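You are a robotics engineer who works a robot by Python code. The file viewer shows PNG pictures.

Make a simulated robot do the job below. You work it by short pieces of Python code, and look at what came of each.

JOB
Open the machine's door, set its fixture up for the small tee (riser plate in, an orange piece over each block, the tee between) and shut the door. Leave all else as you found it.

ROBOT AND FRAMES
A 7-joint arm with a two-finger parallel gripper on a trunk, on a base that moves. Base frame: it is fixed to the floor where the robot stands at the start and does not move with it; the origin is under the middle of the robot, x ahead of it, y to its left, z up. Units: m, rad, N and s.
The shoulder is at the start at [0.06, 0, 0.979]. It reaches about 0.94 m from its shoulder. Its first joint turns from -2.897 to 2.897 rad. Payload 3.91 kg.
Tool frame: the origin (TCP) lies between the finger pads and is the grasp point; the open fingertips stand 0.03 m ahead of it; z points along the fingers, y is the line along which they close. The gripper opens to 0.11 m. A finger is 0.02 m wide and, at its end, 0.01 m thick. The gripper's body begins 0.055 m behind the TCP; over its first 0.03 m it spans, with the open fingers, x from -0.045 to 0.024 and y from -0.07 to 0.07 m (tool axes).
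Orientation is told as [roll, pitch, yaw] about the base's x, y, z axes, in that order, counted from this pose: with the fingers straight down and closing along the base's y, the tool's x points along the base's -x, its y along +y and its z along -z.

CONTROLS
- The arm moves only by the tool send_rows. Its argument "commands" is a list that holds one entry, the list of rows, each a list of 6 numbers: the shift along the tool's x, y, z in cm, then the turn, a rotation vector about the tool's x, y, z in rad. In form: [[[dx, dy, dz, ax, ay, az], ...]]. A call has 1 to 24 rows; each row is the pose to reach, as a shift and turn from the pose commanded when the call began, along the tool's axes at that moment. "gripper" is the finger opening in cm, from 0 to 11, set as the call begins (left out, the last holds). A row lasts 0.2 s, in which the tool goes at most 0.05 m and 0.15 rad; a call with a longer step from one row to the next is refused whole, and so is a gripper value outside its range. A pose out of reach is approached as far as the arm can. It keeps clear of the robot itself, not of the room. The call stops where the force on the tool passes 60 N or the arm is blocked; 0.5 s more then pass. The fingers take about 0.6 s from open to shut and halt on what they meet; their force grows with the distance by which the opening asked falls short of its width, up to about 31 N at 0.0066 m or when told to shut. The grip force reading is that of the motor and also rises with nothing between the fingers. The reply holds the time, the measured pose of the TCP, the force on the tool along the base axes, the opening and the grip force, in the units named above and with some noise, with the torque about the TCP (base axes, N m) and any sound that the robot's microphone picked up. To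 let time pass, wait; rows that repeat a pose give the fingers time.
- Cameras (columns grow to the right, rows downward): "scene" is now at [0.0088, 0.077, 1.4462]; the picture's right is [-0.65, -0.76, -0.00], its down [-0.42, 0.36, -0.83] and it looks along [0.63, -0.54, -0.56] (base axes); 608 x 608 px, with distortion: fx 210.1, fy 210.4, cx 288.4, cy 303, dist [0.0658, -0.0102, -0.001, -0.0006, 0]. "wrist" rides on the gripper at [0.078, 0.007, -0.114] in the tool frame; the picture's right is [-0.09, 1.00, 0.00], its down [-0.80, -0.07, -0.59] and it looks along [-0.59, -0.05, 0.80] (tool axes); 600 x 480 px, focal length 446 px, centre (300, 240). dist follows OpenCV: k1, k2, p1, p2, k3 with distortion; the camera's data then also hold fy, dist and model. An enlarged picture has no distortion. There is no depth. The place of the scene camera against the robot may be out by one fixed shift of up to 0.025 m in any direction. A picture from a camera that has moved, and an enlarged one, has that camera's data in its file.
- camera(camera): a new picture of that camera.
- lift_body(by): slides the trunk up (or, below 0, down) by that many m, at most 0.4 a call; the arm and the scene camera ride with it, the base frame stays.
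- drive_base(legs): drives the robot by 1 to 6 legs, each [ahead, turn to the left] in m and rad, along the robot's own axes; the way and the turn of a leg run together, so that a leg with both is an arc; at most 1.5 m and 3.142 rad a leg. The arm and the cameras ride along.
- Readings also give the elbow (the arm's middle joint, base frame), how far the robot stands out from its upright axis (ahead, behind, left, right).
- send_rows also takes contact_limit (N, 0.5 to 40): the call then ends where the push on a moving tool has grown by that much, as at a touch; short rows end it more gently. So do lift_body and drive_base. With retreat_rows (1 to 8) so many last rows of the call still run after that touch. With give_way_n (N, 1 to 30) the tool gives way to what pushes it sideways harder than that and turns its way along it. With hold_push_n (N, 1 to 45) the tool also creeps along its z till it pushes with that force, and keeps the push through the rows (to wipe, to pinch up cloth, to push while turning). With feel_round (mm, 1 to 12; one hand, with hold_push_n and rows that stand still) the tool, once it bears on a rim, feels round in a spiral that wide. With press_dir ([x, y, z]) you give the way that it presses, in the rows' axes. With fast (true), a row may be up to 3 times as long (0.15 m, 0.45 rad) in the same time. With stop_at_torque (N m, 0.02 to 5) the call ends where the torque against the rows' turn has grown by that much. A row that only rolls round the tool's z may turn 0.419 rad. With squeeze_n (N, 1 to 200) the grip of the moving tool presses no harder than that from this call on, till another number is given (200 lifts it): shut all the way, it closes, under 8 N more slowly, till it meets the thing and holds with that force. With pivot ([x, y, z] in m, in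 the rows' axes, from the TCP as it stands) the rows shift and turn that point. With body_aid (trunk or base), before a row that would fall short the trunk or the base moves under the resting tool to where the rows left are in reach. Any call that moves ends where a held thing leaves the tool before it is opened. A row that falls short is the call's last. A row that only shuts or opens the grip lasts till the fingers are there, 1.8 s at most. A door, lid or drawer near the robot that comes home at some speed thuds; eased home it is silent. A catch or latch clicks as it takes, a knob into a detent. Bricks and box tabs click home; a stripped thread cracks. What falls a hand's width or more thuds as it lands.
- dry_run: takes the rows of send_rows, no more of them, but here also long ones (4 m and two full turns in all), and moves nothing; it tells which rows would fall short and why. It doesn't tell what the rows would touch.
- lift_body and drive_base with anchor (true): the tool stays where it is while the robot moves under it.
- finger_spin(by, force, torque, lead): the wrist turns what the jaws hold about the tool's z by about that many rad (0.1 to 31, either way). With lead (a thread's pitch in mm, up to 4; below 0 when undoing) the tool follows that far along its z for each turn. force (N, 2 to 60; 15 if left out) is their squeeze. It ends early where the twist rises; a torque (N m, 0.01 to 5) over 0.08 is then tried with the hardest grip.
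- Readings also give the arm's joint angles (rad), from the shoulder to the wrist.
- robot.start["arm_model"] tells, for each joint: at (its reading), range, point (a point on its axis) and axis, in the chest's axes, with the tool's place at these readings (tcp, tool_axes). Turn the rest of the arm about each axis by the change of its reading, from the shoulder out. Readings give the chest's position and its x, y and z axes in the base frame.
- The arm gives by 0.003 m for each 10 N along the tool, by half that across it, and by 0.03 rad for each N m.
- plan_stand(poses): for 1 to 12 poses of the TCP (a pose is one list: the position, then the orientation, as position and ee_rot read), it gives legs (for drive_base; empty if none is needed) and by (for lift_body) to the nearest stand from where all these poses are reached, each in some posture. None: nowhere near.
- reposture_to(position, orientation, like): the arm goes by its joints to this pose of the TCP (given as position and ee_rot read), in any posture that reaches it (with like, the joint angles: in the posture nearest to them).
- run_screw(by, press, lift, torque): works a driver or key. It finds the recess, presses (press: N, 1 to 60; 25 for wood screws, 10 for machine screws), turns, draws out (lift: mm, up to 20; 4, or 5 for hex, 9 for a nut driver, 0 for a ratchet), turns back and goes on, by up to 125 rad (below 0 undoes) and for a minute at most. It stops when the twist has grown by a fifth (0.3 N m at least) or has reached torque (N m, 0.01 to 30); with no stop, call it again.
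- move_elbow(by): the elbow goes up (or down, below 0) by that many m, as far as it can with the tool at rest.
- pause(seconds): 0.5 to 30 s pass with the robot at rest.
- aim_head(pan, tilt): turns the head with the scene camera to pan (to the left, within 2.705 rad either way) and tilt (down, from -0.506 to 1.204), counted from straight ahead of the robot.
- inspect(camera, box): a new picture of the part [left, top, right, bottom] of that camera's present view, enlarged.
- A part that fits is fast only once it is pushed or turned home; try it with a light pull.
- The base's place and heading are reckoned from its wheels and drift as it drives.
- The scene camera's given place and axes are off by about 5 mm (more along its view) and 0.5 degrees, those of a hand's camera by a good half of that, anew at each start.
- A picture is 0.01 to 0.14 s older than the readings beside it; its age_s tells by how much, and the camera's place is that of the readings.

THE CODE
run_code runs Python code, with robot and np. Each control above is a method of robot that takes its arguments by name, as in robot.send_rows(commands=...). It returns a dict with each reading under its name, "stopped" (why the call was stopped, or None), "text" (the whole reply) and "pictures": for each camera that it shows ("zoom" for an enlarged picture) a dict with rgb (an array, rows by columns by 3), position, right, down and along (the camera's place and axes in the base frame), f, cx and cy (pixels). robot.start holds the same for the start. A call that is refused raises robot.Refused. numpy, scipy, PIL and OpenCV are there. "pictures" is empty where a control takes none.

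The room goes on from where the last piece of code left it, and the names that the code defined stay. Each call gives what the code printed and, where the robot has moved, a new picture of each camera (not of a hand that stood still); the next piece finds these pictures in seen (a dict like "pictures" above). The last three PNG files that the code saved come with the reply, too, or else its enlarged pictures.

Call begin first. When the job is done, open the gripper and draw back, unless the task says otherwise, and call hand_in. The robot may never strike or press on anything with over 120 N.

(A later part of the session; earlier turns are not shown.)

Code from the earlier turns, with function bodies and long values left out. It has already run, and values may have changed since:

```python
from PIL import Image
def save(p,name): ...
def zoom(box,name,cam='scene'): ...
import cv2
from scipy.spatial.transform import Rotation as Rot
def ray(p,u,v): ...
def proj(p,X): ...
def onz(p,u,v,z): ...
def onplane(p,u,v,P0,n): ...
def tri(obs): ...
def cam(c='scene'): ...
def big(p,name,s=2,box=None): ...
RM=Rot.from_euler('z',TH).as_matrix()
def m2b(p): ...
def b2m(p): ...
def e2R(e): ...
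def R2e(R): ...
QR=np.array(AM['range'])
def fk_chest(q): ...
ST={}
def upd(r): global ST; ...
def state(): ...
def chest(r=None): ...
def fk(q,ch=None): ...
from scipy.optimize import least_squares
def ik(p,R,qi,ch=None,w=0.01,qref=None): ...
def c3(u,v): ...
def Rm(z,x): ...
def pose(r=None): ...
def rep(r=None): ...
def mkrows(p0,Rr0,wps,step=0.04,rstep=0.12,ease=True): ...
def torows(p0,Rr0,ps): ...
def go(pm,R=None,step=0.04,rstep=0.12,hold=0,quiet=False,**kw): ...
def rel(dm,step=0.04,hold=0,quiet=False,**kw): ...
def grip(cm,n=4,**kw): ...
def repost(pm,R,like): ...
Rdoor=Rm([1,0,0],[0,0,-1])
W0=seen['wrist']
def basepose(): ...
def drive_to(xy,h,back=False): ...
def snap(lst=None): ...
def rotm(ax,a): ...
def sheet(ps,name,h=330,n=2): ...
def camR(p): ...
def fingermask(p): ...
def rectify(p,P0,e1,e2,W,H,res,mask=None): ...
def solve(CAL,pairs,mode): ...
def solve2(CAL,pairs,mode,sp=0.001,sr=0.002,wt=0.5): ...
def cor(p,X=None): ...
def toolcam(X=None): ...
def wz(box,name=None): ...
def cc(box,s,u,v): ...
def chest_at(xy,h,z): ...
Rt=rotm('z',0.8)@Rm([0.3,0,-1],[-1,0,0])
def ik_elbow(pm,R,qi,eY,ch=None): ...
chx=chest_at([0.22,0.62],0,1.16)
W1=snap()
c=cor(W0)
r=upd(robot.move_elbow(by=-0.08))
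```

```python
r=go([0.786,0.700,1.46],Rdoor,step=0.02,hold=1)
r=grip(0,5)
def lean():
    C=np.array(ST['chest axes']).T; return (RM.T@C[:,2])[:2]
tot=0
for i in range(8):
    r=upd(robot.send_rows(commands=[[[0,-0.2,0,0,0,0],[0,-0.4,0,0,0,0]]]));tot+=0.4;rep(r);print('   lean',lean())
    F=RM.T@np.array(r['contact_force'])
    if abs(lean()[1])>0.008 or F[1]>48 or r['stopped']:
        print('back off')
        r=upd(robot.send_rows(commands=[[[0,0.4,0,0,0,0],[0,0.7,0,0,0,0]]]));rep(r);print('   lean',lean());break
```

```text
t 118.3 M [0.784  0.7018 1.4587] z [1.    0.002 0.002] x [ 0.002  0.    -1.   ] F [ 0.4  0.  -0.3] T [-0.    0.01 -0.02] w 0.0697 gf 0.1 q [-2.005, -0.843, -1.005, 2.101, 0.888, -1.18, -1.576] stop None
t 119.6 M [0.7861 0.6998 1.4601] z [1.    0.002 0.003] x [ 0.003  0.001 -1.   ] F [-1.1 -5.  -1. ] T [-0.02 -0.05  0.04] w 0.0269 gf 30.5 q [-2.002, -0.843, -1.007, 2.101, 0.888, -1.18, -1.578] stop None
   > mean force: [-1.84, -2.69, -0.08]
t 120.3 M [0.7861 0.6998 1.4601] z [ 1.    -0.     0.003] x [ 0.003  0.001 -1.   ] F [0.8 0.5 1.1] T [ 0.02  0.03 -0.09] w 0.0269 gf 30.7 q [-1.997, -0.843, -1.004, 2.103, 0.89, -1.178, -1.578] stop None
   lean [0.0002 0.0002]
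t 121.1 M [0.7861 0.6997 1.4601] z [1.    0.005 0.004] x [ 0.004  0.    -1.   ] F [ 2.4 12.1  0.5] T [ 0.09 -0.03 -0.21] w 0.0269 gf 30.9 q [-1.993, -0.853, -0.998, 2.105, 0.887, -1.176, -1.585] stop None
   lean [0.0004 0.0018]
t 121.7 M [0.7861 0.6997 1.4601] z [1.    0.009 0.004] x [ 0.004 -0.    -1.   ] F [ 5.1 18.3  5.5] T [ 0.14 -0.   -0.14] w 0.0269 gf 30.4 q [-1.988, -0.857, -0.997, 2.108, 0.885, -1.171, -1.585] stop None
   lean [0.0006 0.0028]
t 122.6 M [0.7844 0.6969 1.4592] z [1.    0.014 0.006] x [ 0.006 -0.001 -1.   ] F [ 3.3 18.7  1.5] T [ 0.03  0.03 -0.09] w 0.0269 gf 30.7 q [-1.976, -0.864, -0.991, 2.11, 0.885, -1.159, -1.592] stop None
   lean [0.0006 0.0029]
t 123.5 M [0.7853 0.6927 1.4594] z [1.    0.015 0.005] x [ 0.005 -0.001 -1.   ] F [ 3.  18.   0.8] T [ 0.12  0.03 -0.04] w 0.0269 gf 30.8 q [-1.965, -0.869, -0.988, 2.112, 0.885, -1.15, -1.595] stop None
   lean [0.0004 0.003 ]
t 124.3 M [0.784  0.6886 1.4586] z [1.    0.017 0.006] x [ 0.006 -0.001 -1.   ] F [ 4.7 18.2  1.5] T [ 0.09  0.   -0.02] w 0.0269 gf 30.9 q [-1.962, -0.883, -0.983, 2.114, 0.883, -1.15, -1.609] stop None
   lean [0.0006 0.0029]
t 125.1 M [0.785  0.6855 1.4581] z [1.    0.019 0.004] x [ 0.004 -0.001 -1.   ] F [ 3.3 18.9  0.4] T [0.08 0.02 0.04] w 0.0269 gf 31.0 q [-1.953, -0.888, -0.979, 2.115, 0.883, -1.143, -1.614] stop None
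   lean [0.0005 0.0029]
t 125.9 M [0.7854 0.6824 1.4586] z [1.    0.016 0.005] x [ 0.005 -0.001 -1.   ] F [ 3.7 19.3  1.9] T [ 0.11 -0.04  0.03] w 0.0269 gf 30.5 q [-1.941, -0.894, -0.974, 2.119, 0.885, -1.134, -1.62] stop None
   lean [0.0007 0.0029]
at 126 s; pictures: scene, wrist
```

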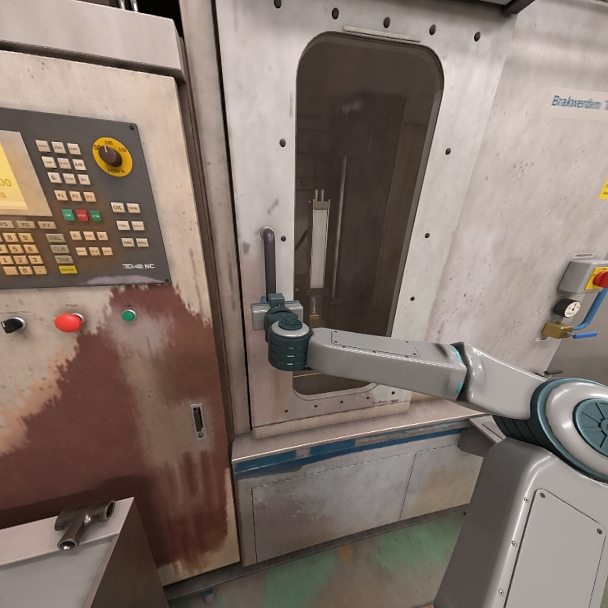

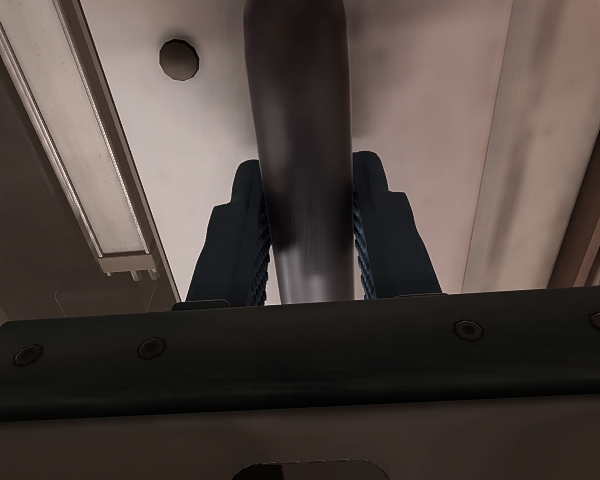

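```python
for i in range(6):
    r=upd(robot.send_rows(commands=[[[0,-0.5*k,0,0,0,0] for k in range(1,13)]],contact_limit=18));rep(r);print('   lean',lean(),b2m(r['elbow']))
    F=RM.T@np.array(r['contact_force'])
    if abs(lean()).max()>0.008 or np.linalg.norm(F)>35 or r['stopped']: break
```

```text
t 128.8 M [0.7851 0.6221 1.4609] z [1.    0.02  0.003] x [ 0.003 -0.002 -1.   ] F [ 2.7 16.5  2.2] T [0.08 0.13 0.22] w 0.0269 gf 30.9 q [-1.815, -0.998, -0.932, 2.128, 0.901, -1.037, -1.73] stop None
   lean [0.0004 0.0027] [0.3873 0.3258 1.3785]
t 131.6 M [0.7854 0.5622 1.4593] z [1.    0.025 0.002] x [ 0.002 -0.002 -1.   ] F [ 1.8 17.7 -0.3] T [ 0.11 -0.05  0.28] w 0.0269 gf 31.1 q [-1.71, -1.091, -0.915, 2.114, 0.935, -0.93, -1.852] stop None
   lean [0.0005 0.0028] [0.3601 0.2995 1.3536]
t 134.5 M [0.7849 0.5036 1.4597] z [1.    0.023 0.001] x [ 0.001 -0.001 -1.   ] F [ 1.5 19.1  0.5] T [ 0.18 -0.08  0.24] w 0.0269 gf 31.2 q [-1.616, -1.159, -0.922, 2.07, 0.995, -0.813, -1.984] stop None
   lean [0.0001 0.0029] [0.3277 0.2828 1.3292]
t 137.4 M [0.7848 0.4425 1.4585] z [1.    0.028 0.001] x [ 0.001 -0.002 -1.   ] F [-2.8 19.7 -0.3] T [0.11 0.08 0.33] w 0.0269 gf 30.8 q [-1.538, -1.204, -0.944, 1.995, 1.103, -0.688, -2.154] stop None
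   lean [0.0001 0.0029] [0.3032 0.2703 1.3121]
t 140.3 M [0.7836 0.3835 1.46  ] z [1.    0.025 0.001] x [ 0.001 -0.003 -1.   ] F [-3.7 20.6 -1.1] T [0.1  0.05 0.15] w 0.0269 gf 31.2 q [-1.447, -1.183, -1.014, 1.897, 1.271, -0.518, -2.33] stop None
   lean [-0.0001  0.003 ] [0.2754 0.2712 1.3175]
t 143.2 M [0.7846 0.3226 1.4597] z [ 1.     0.026 -0.   ] x [-0.    -0.001 -1.   ] F [-4.  20.8 -0.3] T [0.03 0.13 0.34] w 0.0269 gf 31.1 q [-1.401, -1.178, -1.084, 1.777, 1.552, -0.405, -2.641] stop None
   lean [-0.0003  0.003 ] [0.2575 0.2739 1.3179]
at 143 s; pictures: scene, wrist
```

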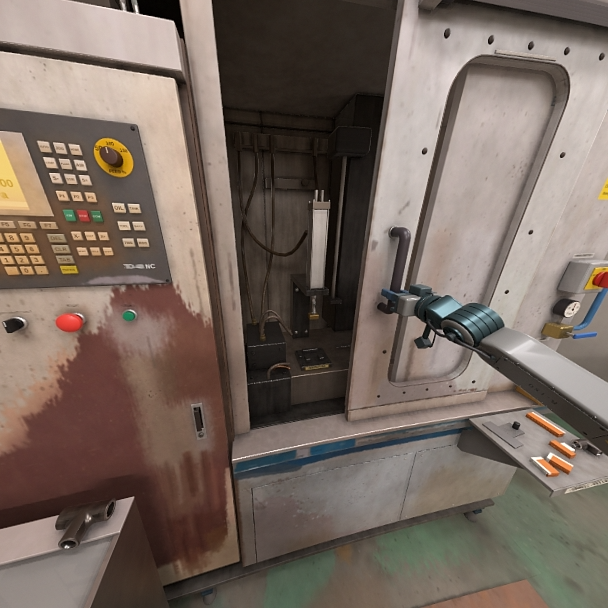

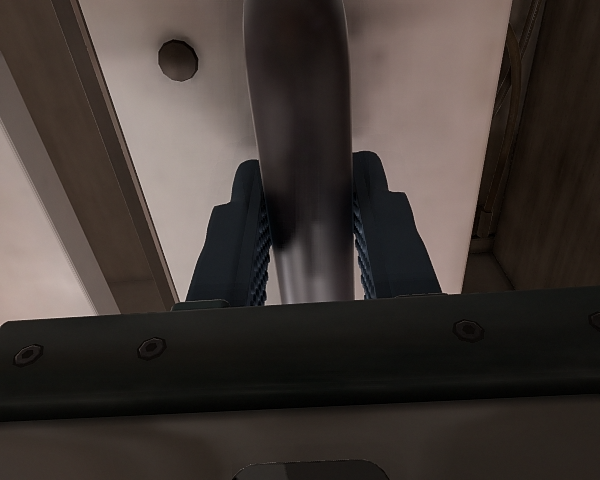

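```python
r=upd(robot.send_rows(commands=[[[0,0.4,0,0,0,0],[0,0.8,0,0,0,0]]]));rep(r)
r=upd(robot.move_elbow(by=0.12));rep(r);print(b2m(ST['elbow']))
r=upd(robot.send_rows(commands=[[[0,-0.4,0,0,0,0],[0,-0.8,0,0,0,0],[0,-1.1,0,0,0,0]]]));rep(r)
for i in range(6):
    r=upd(robot.send_rows(commands=[[[0,-0.4*k,0,0,0,0] for k in range(1,13)]],contact_limit=14));rep(r);print('   lean',lean(),b2m(r['elbow']))
    F=RM.T@np.array(r['contact_force'])
    if abs(lean()).max()>0.008 or np.linalg.norm(F)>32 or r['stopped'] or b2m(r['position'])[1]<0.12: break
```

```text
t 143.9 M [0.7845 0.3227 1.4597] z [1.    0.016 0.001] x [ 0.001 -0.    -1.   ] F [-2.2 10.6 -0.2] T [0.06 0.05 0.31] w 0.0269 gf 30.9 q [-1.398, -1.164, -1.089, 1.785, 1.518, -0.398, -2.595] stop None
t 145.0 M [0.7845 0.3227 1.4597] z [1.    0.014 0.004] x [ 0.004  0.    -1.   ] F [-4.8  8.3  0.2] T [ 0.06 -0.05  0.17] w 0.0269 gf 30.6 q [-1.265, -0.883, -1.288, 1.785, 1.988, -0.075, -2.827] stop None
   > out of reach, approached as far as the arm can: row 1
[0.231  0.3344 1.4023]
t 146.2 M [0.7844 0.3216 1.4597] z [ 1.     0.019 -0.003] x [-0.003 -0.002 -1.   ] F [-5.5 24.7 -0.8] T [0.1  0.07 0.09] w 0.0269 gf 30.7 q [-1.283, -0.93, -1.267, 1.772, 1.972, -0.124, -2.852] stop None
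t 149.1 M [0.7851 0.2755 1.4598] z [ 1.     0.021 -0.006] x [-0.006 -0.002 -1.   ] F [-6.9 25.4 -1.8] T [0.08 0.12 0.35] w 0.0269 gf 31.3 q [-1.395, -1.173, -1.138, 1.656, 1.869, -0.372, -2.985] stop None
   lean [-0.0004  0.0035] [0.2575 0.2758 1.3162]
t 151.0 M [0.7858 0.2496 1.4602] z [ 1.     0.021 -0.007] x [-0.007 -0.001 -1.   ] F [-7.2 26.5 -3.8] T [0.12 0.13 0.37] w 0.0269 gf 30.5 q [-1.573, -1.443, -0.866, 1.58, 1.593, -0.71, -3.023] stop None
   > out of reach, approached as far as the arm can: row 8 (row 8: joint 2, 7 at its end (1 is at the shoulder); short by 0.006 m and 0.017 rad)
   lean [-0.0004  0.0038] [0.3115 0.244  1.2276]
t 151.9 M [0.7846 0.2431 1.4593] z [ 1.     0.01  -0.005] x [-0.005 -0.    -1.   ] F [-6.8 25.1 -0.8] T [0.06 0.11 0.39] w 0.0269 gf 31.5 q [-1.573, -1.445, -0.867, 1.571, 1.59, -0.707, -3.026] stop None
   > out of reach, approached as far as the arm can: row 3 (row 3: joint 2, 7 at its end (1 is at the shoulder); short by 0.006 m and 0.017 rad)
   lean [-0.0005  0.0038] [0.3115 0.244  1.2276]
t 152.8 M [0.7843 0.2401 1.4598] z [1.    0.005 0.   ] x [ 0.  0. -1.] F [-6.2 27.8 -0.6] T [-0.    0.09  0.37] w 0.0269 gf 30.9 q [-1.571, -1.445, -0.871, 1.564, 1.585, -0.7, -3.028] stop None
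   > out of reach, approached as far as the arm can: row 3 (row 3: joint 2, 7 at its end (1 is at the shoulder); short by 0.007 m and 0.017 rad)
   lean [-0.0006  0.0041] [0.3107 0.2454 1.226 ]
t 153.7 M [0.7835 0.2341 1.4596] z [ 1.    -0.006  0.   ] x [ 0.     0.001 -1.   ] F [-5.8 28.6 -0.1] T [-0.2   0.14  0.31] w 0.0269 gf 31.2 q [-1.569, -1.445, -0.873, 1.555, 1.581, -0.698, -3.028] stop None
   > out of reach, approached as far as the arm can: row 3 (row 3: joint 2, 7 at its end (1 is at the shoulder); short by 0.006 m and 0.017 rad)
   lean [-0.0006  0.0045] [0.3117 0.2455 1.2281]
t 154.4 M [0.7846 0.2333 1.4598] z [ 1.    -0.014  0.008] x [ 0.008  0.001 -1.   ] F [-7.3 33.9 -0.8] T [-0.19  0.11  0.33] w 0.0269 gf 31.3 q [-1.559, -1.447, -0.887, 1.562, 1.576, -0.675, -3.021] stop None
   > out of reach, approached as far as the arm can: row 3 (row 3: joint 2, 7 at its end (1 is at the shoulder); short by 0.006 m and 0.017 rad)
   lean [-0.0006  0.0051] [0.3099 0.2466 1.2272]
at 154 s; pictures: scene, wrist
```

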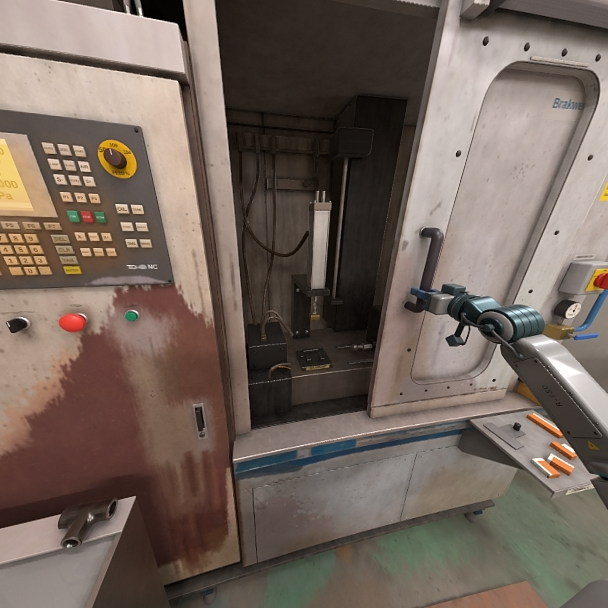

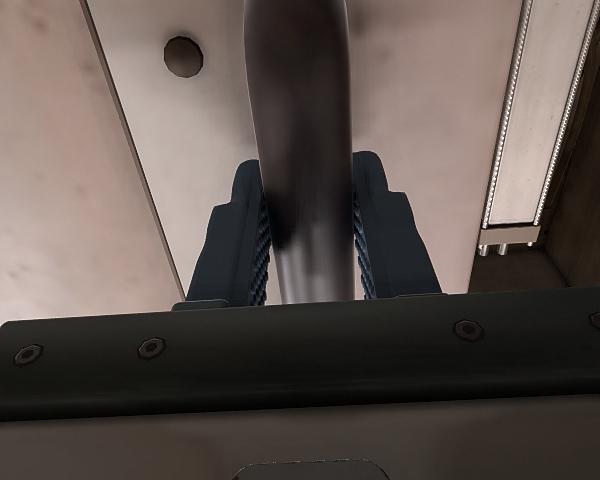

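```python
r=upd(robot.send_rows(commands=[[[0,0.6,0,0,0,0],[0,1.2,0,0,0,0],[0,1.7,0,0,0,0],[0,1.7,0,0,0,0]]]));rep(r)
r=grip(7,4)
yh=b2m(ST['position'])[1]
r=go([0.66,0.26,1.44],Rdoor,step=0.03)
Rt=Rm([1,-0.4,-0.4],[0,0,-1])
q,e=ik(m2b([0.58,0.24,1.40]),Rt,[1.0,0.1,0.1,1.9,-1.0,-0.6,1.0]);print(q,e)
q,e=ik(m2b([0.58,0.24,1.40]),Rt,[1.0,0.1,0.1,1.9,1.0,0.6,-1.0]);print(q,e)
for qi in ([1.0,0.1,0.1,1.9,1.0,0.6,-1.0],[1.0,0.1,0.1,1.9,-1.0,-0.6,1.0]):
  q=np.array(qi)
  for y in (0.25,0.1): q,e=ik(m2b([0.785,y,1.46]),Rdoor,q);print(y,q,e,b2m(fk(q)[2][3]))
```

```text
t 155.5 M [0.7845 0.2333 1.4598] z [ 0.999 -0.033  0.012] x [ 0.013  0.003 -1.   ] F [-2.8 11.5 -0.2] T [-0.42 -0.15  0.34] w 0.0269 gf 31.1 q [-1.529, -1.396, -0.939, 1.583, 1.573, -0.618, -2.957] stop None
t 157.6 M [0.7844 0.2317 1.4602] z [ 0.999 -0.035  0.016] x [ 0.016  0.    -1.   ] F [-0.5  0.3  0.1] T [-0.03  0.03 -0.01] w 0.0697 gf 0.0 q [-1.527, -1.393, -0.937, 1.585, 1.571, -0.616, -2.953] stop None
   > mean force: [-0.21, 0.59, -0.72]
t 159.6 M [0.6604 0.257  1.4386] z [ 1.    -0.01  -0.002] x [-0.002  0.024 -1.   ] F [0.5 0.4 0.2] T [-0.03 -0.02  0.02] w 0.0697 gf 0.0 q [-1.154, -1.398, -0.92, 1.902, 1.813, -0.543, -2.958] stop None
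[ 1.1876 -0.1425 -0.0145  2.0156 -1.778  -0.7814  1.4941] 9.032019830702856e-05
[ 1.0861 -0.1436 -0.1043  2.0154  1.3514  0.7659 -1.6422] 8.079885393378463e-05
0.25 [ 1.0462  0.2379  0.1887  1.6113  1.7555  0.8879 -1.9272] 0.00010357311739019382 [0.3537 0.5133 1.5184]
0.1 [ 1.0992  0.598   0.0935  1.0559  1.5673  1.0253 -1.6657] 8.166119423139533e-05 [0.3985 0.4015 1.4508]
0.25 [ 0.9903  0.2361  0.1204  1.6114 -1.3754 -0.9021  1.2175] 5.2751980460918505e-05 [0.3572 0.5161 1.5186]
0.1 [ 1.0677  0.5973  0.0352  1.0556 -1.5432 -1.0447  1.4762] 8.021570757831722e-05 [0.4033 0.4042 1.4509]
at 160 s; pictures: scene, wrist
```

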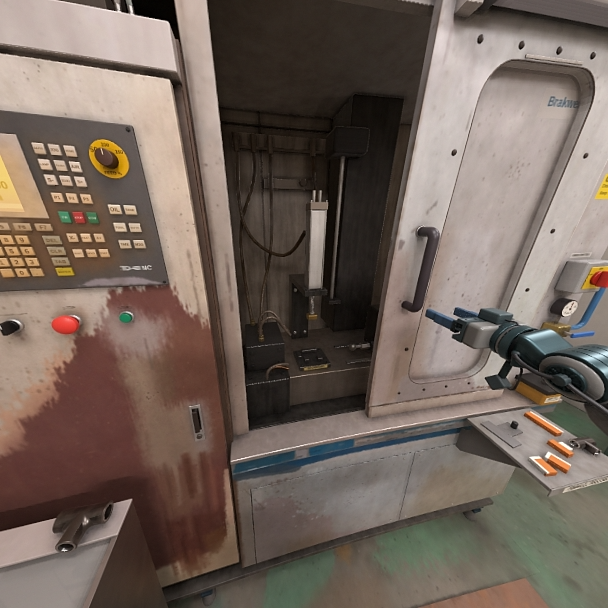

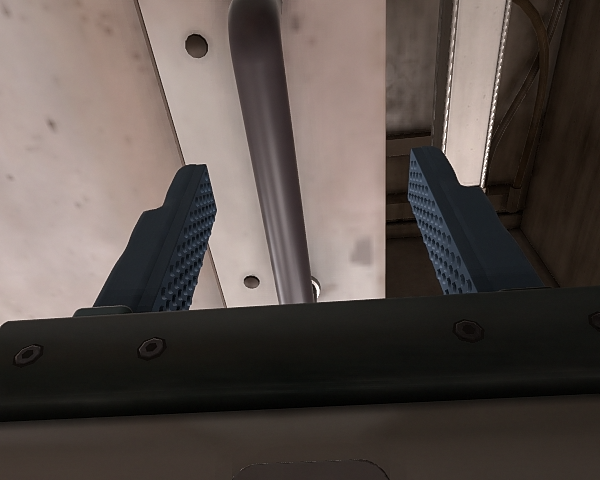

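```python
Rt=Rm([0.6,-0.7,-0.35],[0,0,-1])
r=go([0.52,0.15,1.40],Rt)
q,e=ik(m2b([0.52,0.13,1.40]),Rt,[1.1,0.0,0.1,1.9,1.2,0.6,-1.5]);print(q,e)
r=repost([0.52,0.13,1.40],Rt,q)
r=go([0.69,0.232,1.46],Rdoor,hold=1)
W2=snap()
```

```text
t 161.8 M [0.5216 0.1494 1.4017] z [ 0.605 -0.714 -0.353] x [-0.233  0.265 -0.936] F [-0.5 -0.6  0.3] T [ 0.02 -0.02  0.01] w 0.0697 gf 0.1 q [-0.681, -0.948, -1.038, 1.976, 1.496, -0.789, -2.22] stop None
[ 1.2273 -0.0605 -0.027   1.922   1.3175  0.3827 -1.4486] 1.5695894654003988e-05
t 166.5 M [0.5217 0.1297 1.4   ] z [ 0.609 -0.707 -0.359] x [-0.237  0.269 -0.933] F [-0.6 -0.   0.1] T [-0.02 -0.01 -0.01] w 0.0697 gf 0.0 q [1.141, -0.061, -0.105, 1.929, 1.323, 0.374, -1.461] stop None
t 168.7 M [0.6872 0.231  1.463 ] z [ 1.    -0.001  0.002] x [ 0.002 -0.002 -1.   ] F [0.3 0.3 0. ] T [0.01 0.01 0.  ] w 0.0697 gf 0.0 q [1.03, 0.14, -0.068, 1.731, 1.731, 1.129, -1.908] stop None
at 169 s; pictures: scene, wrist
```

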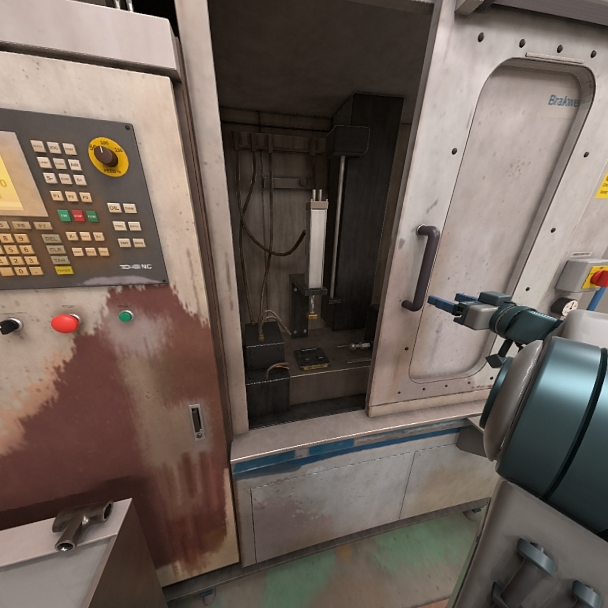

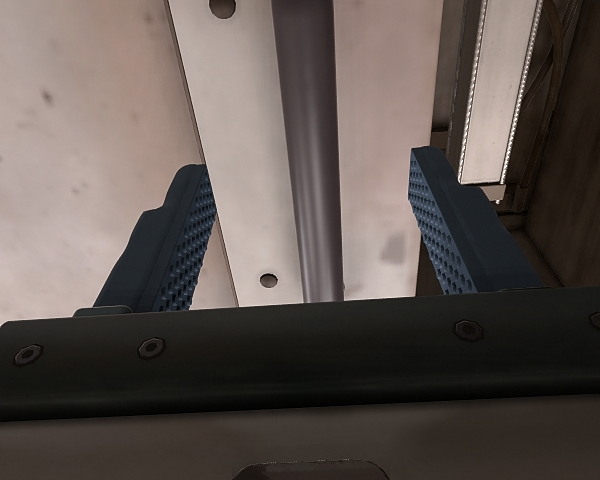

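```python
r=go([0.785,0.232,1.46],Rdoor,step=0.02,hold=1)
r=grip(0,5)
ylast=b2m(r['position'])[1]
for i in range(14):
    n=4 if i<2 else 5
    r=upd(robot.send_rows(commands=[[[0,-0.25*k,0,0,0,0] for k in range(1,n+1)]],contact_limit=(30 if i<2 else 12)));rep(r);print('   lean',lean())
    F=RM.T@np.array(r['contact_force'])
    if abs(lean()).max()>0.008 or np.linalg.norm(F)>32 or r['stopped'] or b2m(r['position'])[1]<0.09: break
```

```text
t 170.8 M [0.7873 0.2312 1.4588] z [ 1.    -0.003  0.002] x [ 0.002 -0.002 -1.   ] F [-0.   0.6  0.1] T [ 0.   -0.01  0.  ] w 0.0697 gf 0.1 q [0.965, 0.278, 0.072, 1.559, 1.761, 0.925, -1.911] stop None
t 172.6 M [0.7863 0.2317 1.4586] z [ 1.    -0.001  0.002] x [ 0.002 -0.001 -1.   ] F [ 0.5  1.9 -0.9] T [-0.   -0.2  -0.07] w 0.0267 gf 30.7 q [0.967, 0.278, 0.072, 1.562, 1.761, 0.927, -1.909] stop None
   > mean force: [0.23, 0.87, 0.15]
t 173.7 M [0.7863 0.2316 1.4587] z [ 1.    0.01 -0.  ] x [-0.  0. -1.] F [-4.6 17.6 -0.9] T [ 0.1   0.05 -0.05] w 0.0267 gf 31.3 q [0.97, 0.288, 0.068, 1.548, 1.752, 0.939, -1.902] stop None
   lean [-0.0004  0.0026]
t 175.0 M [0.7866 0.2315 1.4587] z [1.    0.026 0.002] x [ 0.002 -0.003 -1.   ] F [-10.9  34.3  -2.8] T [0.17 0.06 0.12] w 0.0267 gf 30.9 q [0.977, 0.307, 0.066, 1.525, 1.74, 0.962, -1.89] stop None
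   lean [-0.0011  0.0051]
at 175 s; pictures: scene, wrist
```

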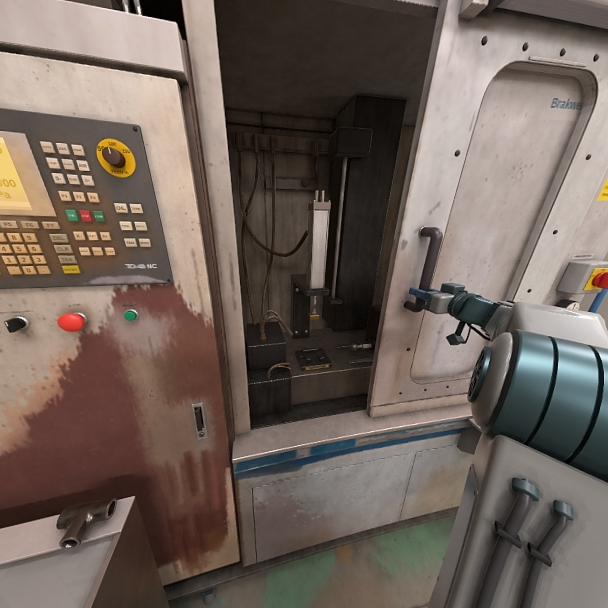

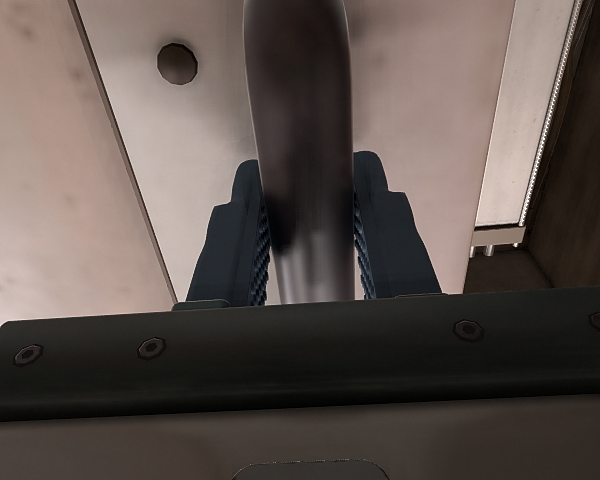

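```python
r=upd(robot.send_rows(commands=[[[0,y,0,0,0,0] for y in (0.5,1.0,1.5,1.9,1.9)]]));rep(r)
r=grip(7,4)
r=go([0.66,0.232,1.45],Rdoor,step=0.03)
r=go([0.50,0.30,1.30],Rm([0.3,-0.3,-1],[-1,1,0]))
robot.aim_head(pan=-0.3,tilt=0.5)
C0=cam()
u,v=proj(C0,m2b([1.11,0.45,1.06]))[0];print(u,v)
Z1=zoom([u-35,v-35,u+35,v+35],'a.png')
Z2=zoom([u-90,v-120,u+90,v+60],'b.png')
```

```text
t 176.4 M [0.7863 0.2316 1.4587] z [1.    0.006 0.002] x [ 0.002 -0.001 -1.   ] F [0.4 2.5 0.5] T [ 0.07 -0.01  0.3 ] w 0.0267 gf 30.6 q [0.965, 0.281, 0.068, 1.557, 1.758, 0.935, -1.906] stop None
t 177.6 M [0.7872 0.2317 1.4575] z [ 1.    -0.     0.003] x [ 0.003  0.    -1.   ] F [ 0.3 -0.8 -0.5] T [-0.01 -0.   -0.02] w 0.0696 gf 0.1 q [0.963, 0.279, 0.066, 1.56, 1.759, 0.93, -1.909] stop None
   > mean force: [0.24, 0.5, 0.32]
t 179.1 M [0.6594 0.2324 1.4513] z [1.    0.001 0.001] x [ 0.001 -0.    -1.   ] F [ 0.8 -0.8 -0.7] T [-0.01  0.02 -0.02] w 0.0696 gf 0.1 q [1.112, 0.113, -0.044, 1.798, 1.721, 1.189, -1.941] stop None
t 182.5 M [0.5023 0.3023 1.2987] z [ 0.272 -0.278 -0.921] x [-0.653  0.65  -0.389] F [-0.6  0.2 -0.6] T [-0.01  0.03 -0.01] w 0.0696 gf 0.0 q [1.328, -0.22, 0.264, 2.03, 0.199, 0.944, -0.368] stop None
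291.1920223310531 317.4988293874836
at 184 s; pictures: scene, wrist, a.png, b.png
```

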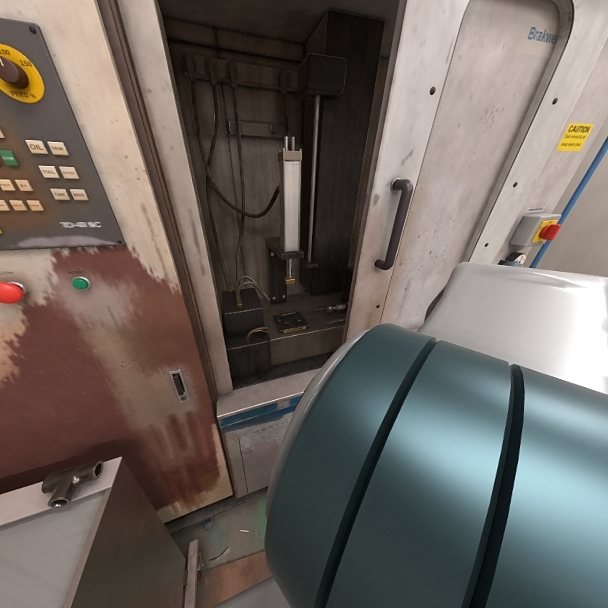

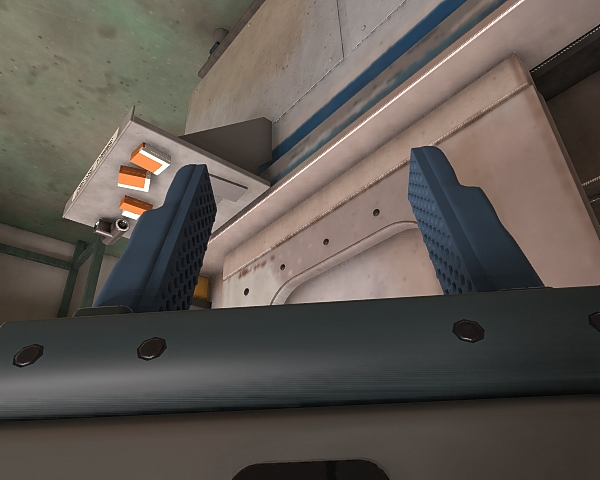

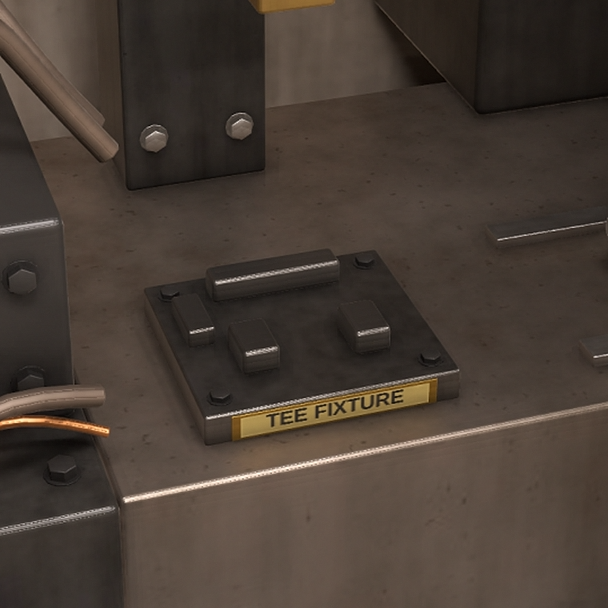

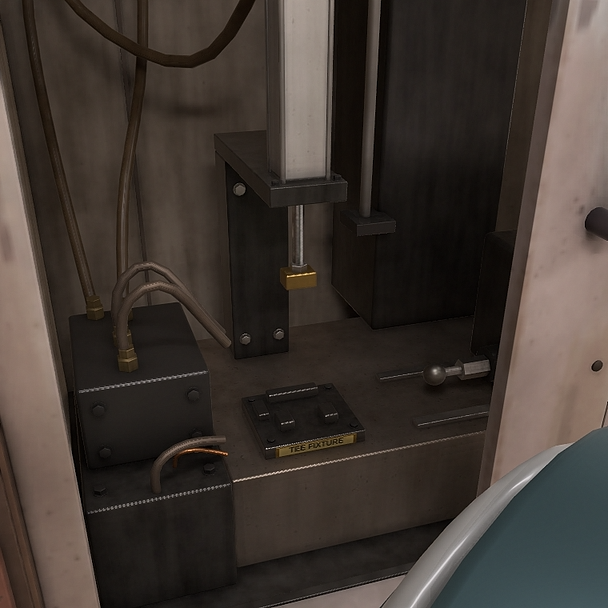

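```python
robot.aim_head(pan=-0.25,tilt=0.45); D0=cam()
u,v=proj(D0,m2b([1.11,0.45,1.2]))[0]
D0z=zoom([u-80,v-80,u+80,v+80],'a.png')
r=go([0.30,0.22,1.30],Rm([0,0,-1],[-1,0.5,0]))
print(ST['stands out'])
drive_to([0.42,0.32],0.0)
robot.aim_head(pan=0.0,tilt=0.6); D1=cam()
u,v=proj(D1,m2b([1.11,0.45,1.2]))[0]
D1z=zoom([u-110,v-110,u+110,v+110],'b.png')
```

```text
t 186.3 M [0.2966 0.2183 1.301 ] z [ 0.006  0.005 -1.   ] x [-0.893  0.449 -0.003] F [-0.6  0.1  0.2] T [ 0.01  0.   -0.03] w 0.0696 gf 0.0 q [1.45, 0.033, -0.091, 1.733, 0.01, 1.381, -1.082] stop None
[0.25, 0.25, 0.258, 0.461]
[[0, -0.9868000097264886], [0.35524205573915096, 0], [0, 0.9928000097264889]]
t 193.5 M [ 0.4927 -0.0776  1.3   ] z [ 0.006  0.005 -1.   ] x [-0.893  0.45  -0.003] F [ 0.4  0.6 -0.1] T [0.02 0.01 0.03] w 0.0696 gf 0.1 q [1.447, 0.033, -0.089, 1.737, 0.007, 1.377, -1.077] stop None
(array([0.4209, 0.322 ]), -0.007999999999999952)
at 195 s; pictures: scene, wrist, a.png, b.png
```

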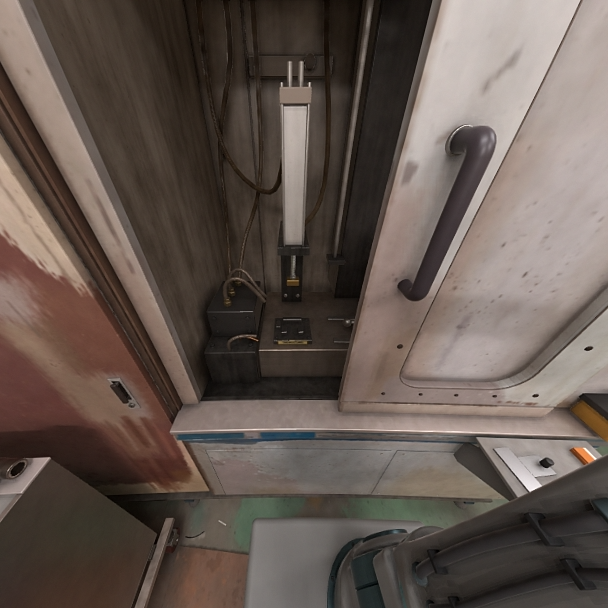

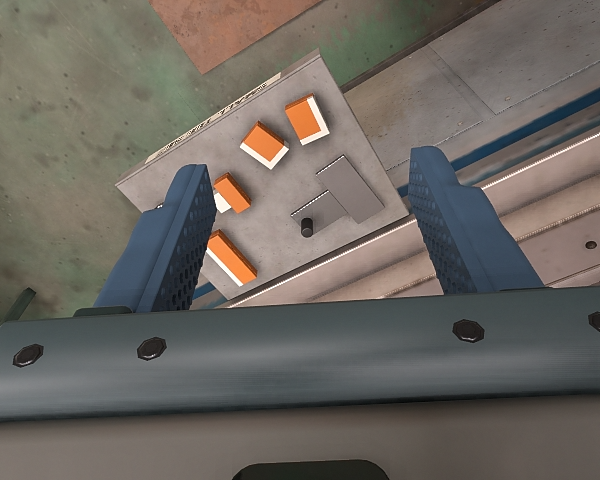

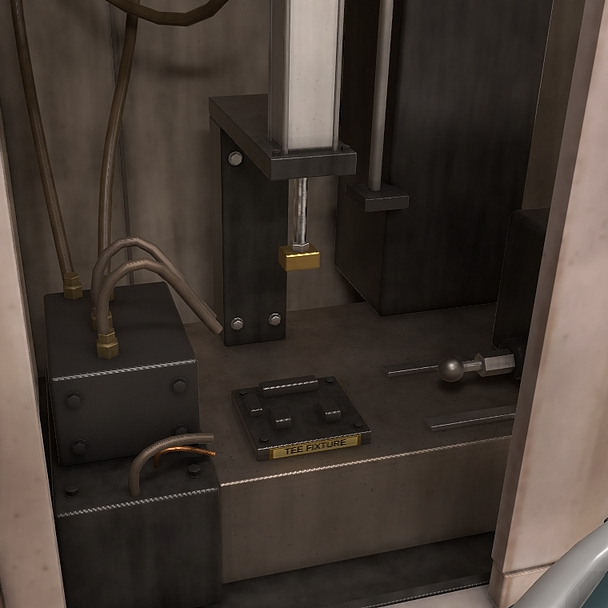

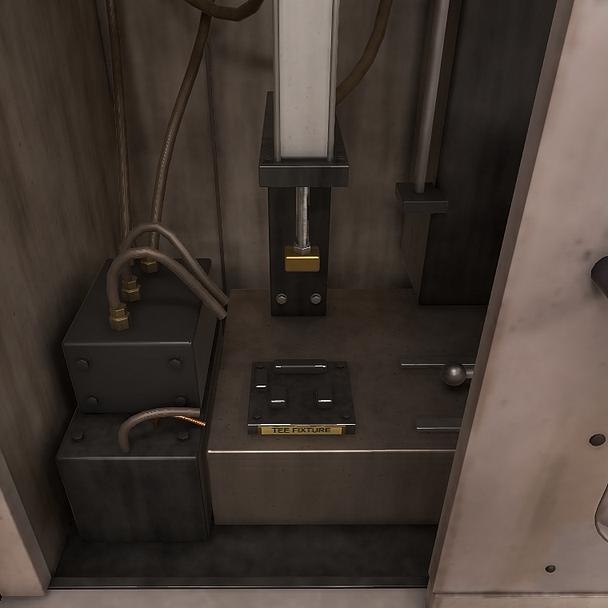

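```python
r=upd(robot.lift_body(by=-0.25,anchor=True));rep(r)
robot.aim_head(pan=0.0,tilt=0.4); D2=cam()
u,v=proj(D2,m2b([1.11,0.45,1.2]))[0]
D2z=zoom([u-110,v-110,u+110,v+110],'b.png')
u,v=proj(D2,m2b([1.11,0.45,1.05]))[0]
D2f=zoom([u-35,v-35,u+35,v+35],'c.png')
```

```text
t 197.8 M [ 0.493  -0.0783  1.3007] z [ 0.006  0.005 -1.   ] x [-0.893  0.45  -0.003] F [ 0.7 -0.6 -0.1] T [0.   0.02 0.  ] w 0.0696 gf 0.0 q [1.456, 0.126, -0.096, 1.096, 0.017, 1.925, -1.082] stop None
   > out of reach, approached as far as the arm can: row 1
at 199 s; pictures: scene, wrist, b.png, c.png
```

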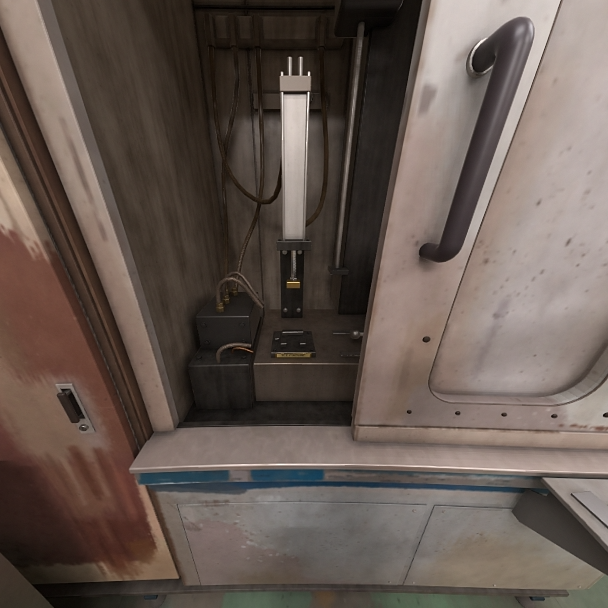

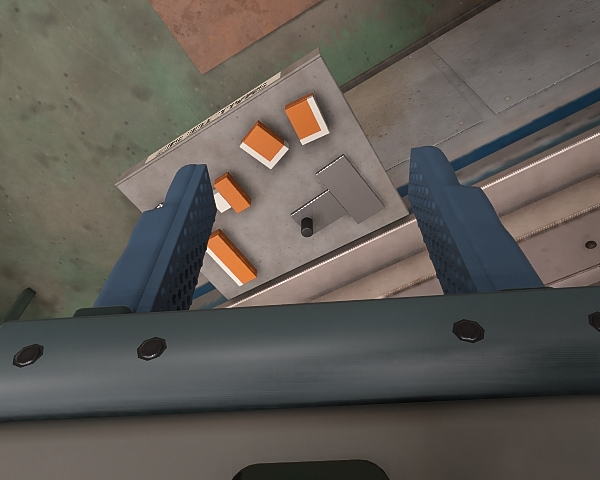

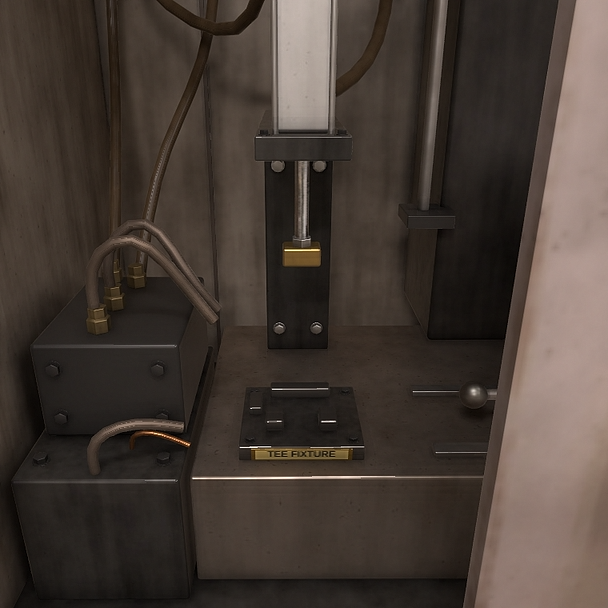

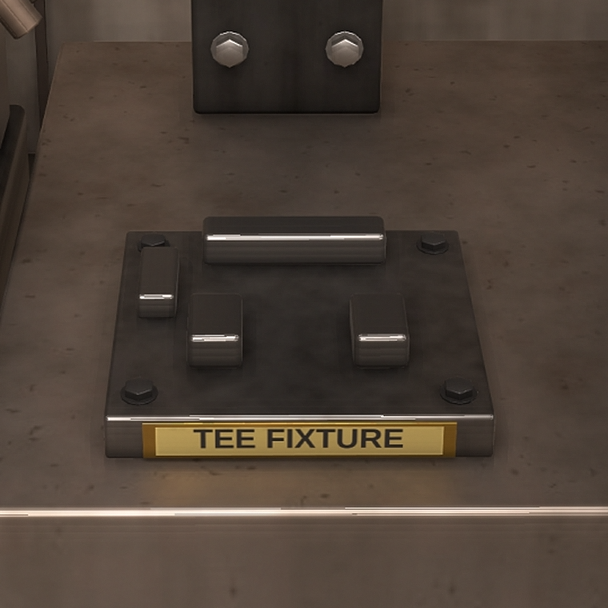

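```python
print(ST['chest position'],ST['trunk travel left (down, up)'],b2m(D1['position']),b2m(D2['position']))
OB={'pad_fl_bot':((285,271),(283,265)),'pad_fr_bot':((319,271),(321,265)),'pad_fl_top':((285,258),(283,248)),'brk_fl_bot':((259,186),(255,160)),'brk_fr_bot':((348,186),(352,161)),'brk_fl_top':((259,166),(255,137)),
'col_bl':((271,315),(268,348)),'col_br':((326,315),(328,348)),'fix_fl':((248,425),(239,447)),'fix_fr':((355,425),(364,447)),'fix_bl':((252,362),(246,387)),'fix_br':((348,362),(353,387)),
'tbl_fl':((209,451),(192,478)),'hose_tip':((223,316),(213,319)),'hose2_tip':((203,413),(183,426)),'cu_tip':((206,425),(189,444)),'box_fr':((191,343),(177,346)),'ball':((454,375),(474,396)),'rail1':((402,365),(413,392)),'rail2':((417,428),(435,452)),'shelf':((403,212),(408,228)),'box2':((200,457),(183,480))}
for k,(a,b) in OB.items():
    X,e=tri([(D1z,*a),(D2z,*b)]);print(k,b2m(X),np.round(e,4))
for k,(a,b) in {'door_bl':((340,411),(354,441)),'jamb':((197,404),(174,431)),'ledge_l':((170,433),(130,470)),'sill_r':((338,399),(351,425))}.items():
    X,e=tri([(D1,*a),(D2,*b)]);print(k,b2m(X),np.round(e,4))
```

```text
[0.5015, 0.1653, 0.9807] [-0.422, 0.188] [0.4558 0.4722 1.6217] [0.4629 0.4721 1.4669]
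pad_fl_bot [1.1112 0.4753 1.2474] [0.0001 0.0001]
pad_fr_bot [1.1109 0.4317 1.2474] [0.0004 0.0004]
pad_fl_top [1.1039 0.4752 1.2701] [0. 0.]
brk_fl_bot [1.0885 0.5039 1.3701] [0.0001 0.0001]
brk_fr_bot [1.0921 0.403  1.3684] [0.0005 0.0005]
brk_fl_top [1.0885 0.5033 1.3932] [0. 0.]
col_bl [1.3442 0.5021 1.0228] [0.0002 0.0002]
col_br [1.3435 0.4022 1.0229] [0.0004 0.0004]
fix_fl [1.0428 0.5273 1.0439] [0.0004 0.0004]
fix_fr [1.0424 0.3799 1.0437] [0.0001 0.0001]
fix_bl [1.1811 0.528  1.0441] [0.0001 0.0001]
fix_br [1.1805 0.378  1.044 ] [0.0002 0.0002]
tbl_fl [1.0202 0.5809 1.0172] [0.0008 0.0008]
hose_tip [1.1074 0.5586 1.1809] [0.0004 0.0004]
hose2_tip [1.013  0.5833 1.0942] [0.0024 0.0024]
cu_tip [1.0256 0.5822 1.0609] [0.001 0.001]
box_fr [1.0721 0.5975 1.1627] [0.0002 0.0002]
ball [1.1267 0.2269 1.0619] [0.0001 0.0001]
rail1 [1.1909 0.2904 1.0294] [0.0005 0.0005]
rail2 [1.0487 0.2926 1.0315] [0.0004 0.0004]
shelf [1.3201 0.2896 1.2345] [0. 0.]
box2 [0.9903 0.5864 1.0384] [0.0005 0.0005]
door_bl [0.8484 0.2953 0.9062] [0.0008 0.0008]
jamb [0.8715 0.7819 0.9184] [0.0024 0.0024]
ledge_l [0.7782 0.8269 0.927 ] [0.0008 0.0008]
sill_r [0.8787 0.2973 0.9256] [0.0001 0.0001]
at 199 s; pictures: none, as the robot has not moved
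```

```python
r=upd(robot.lift_body(by=0.08));rep(r)
Rside=Rm([0,0,-1],[-1,0,0])
r=go([0.56,-0.02,1.30],Rside)
robot.aim_head(pan=-1.35,tilt=0.25); H0=cam()
u,v=proj(H0,m2b([0.56,-0.02,1.40]))[0]
H1=zoom([u-80,v-80,u+80,v+80],'a.png'); P_H1=pose(state())
def draw_tool_grid(p,pR,name,plane='xz'):
    im=p['rgb'].copy(); t,R=pR
    for a in np.arange(-0.10,0.151,0.05):
        pts=np.array([[a,0,z] if plane=='xz' else [0,a,z] for z in (0.05,-0.3)])@R.T+t
        uv=proj(p,pts).round().astype(int); cv2.line(im,tuple(map(int,uv[0])),tuple(map(int,uv[1])),(255,255,0) if abs(a)>1e-6 else (255,0,0),1)
    for z in np.arange(0.05,-0.301,-0.05):
        pts=np.array([[a,0,z] if plane=='xz' else [0,a,z] for a in (-0.1,0.15)])@R.T+t
        uv=proj(p,pts).round().astype(int); cv2.line(im,tuple(map(int,uv[0])),tuple(map(int,uv[1])),(255,255,0) if abs(z)>1e-6 else (255,0,0),1)
    Image.fromarray(im).resize((1000,1000),Image.LANCZOS).save(name)
draw_tool_grid(H1,P_H1,'a.png')
r=go([0.56,-0.02,1.30],Rm([0,0,-1],[0,1,0]))
H2=zoom([u-80,v-80,u+80,v+80],'b.png'); P_H2=pose(state())
draw_tool_grid(H2,P_H2,'b.png','yz')
```

```text
t 200.5 M [ 0.4936 -0.078   1.3823] z [ 0.007  0.004 -1.   ] x [-0.893  0.45  -0.004] F [-0.5  0.9  0. ] T [ 0.   -0.01  0.02] w 0.0696 gf 0.0 q [1.452, 0.124, -0.099, 1.1, 0.019, 1.922, -1.082] stop None
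t 201.9 M [ 0.5586 -0.0193  1.2991] z [-0.001 -0.002 -1.   ] x [-1.     0.     0.001] F [-0.1 -0.6 -0.1] T [ 0.01 -0.01  0.04] w 0.0696 gf 0.2 q [1.328, -0.087, -0.007, 1.588, -0.002, 1.641, -1.34] stop None
t 207.6 M [ 0.5615 -0.0185  1.3003] z [-0.006  0.001 -1.   ] x [0.004 1.    0.001] F [-0.2  0.6  0.3] T [-0.01 -0.01 -0.03] w 0.0696 gf 0.1 q [1.351, -0.084, 0.019, 1.58, -0.003, 1.648, 0.239] stop None
at 208 s; pictures: scene, wrist, a.png, b.png
```

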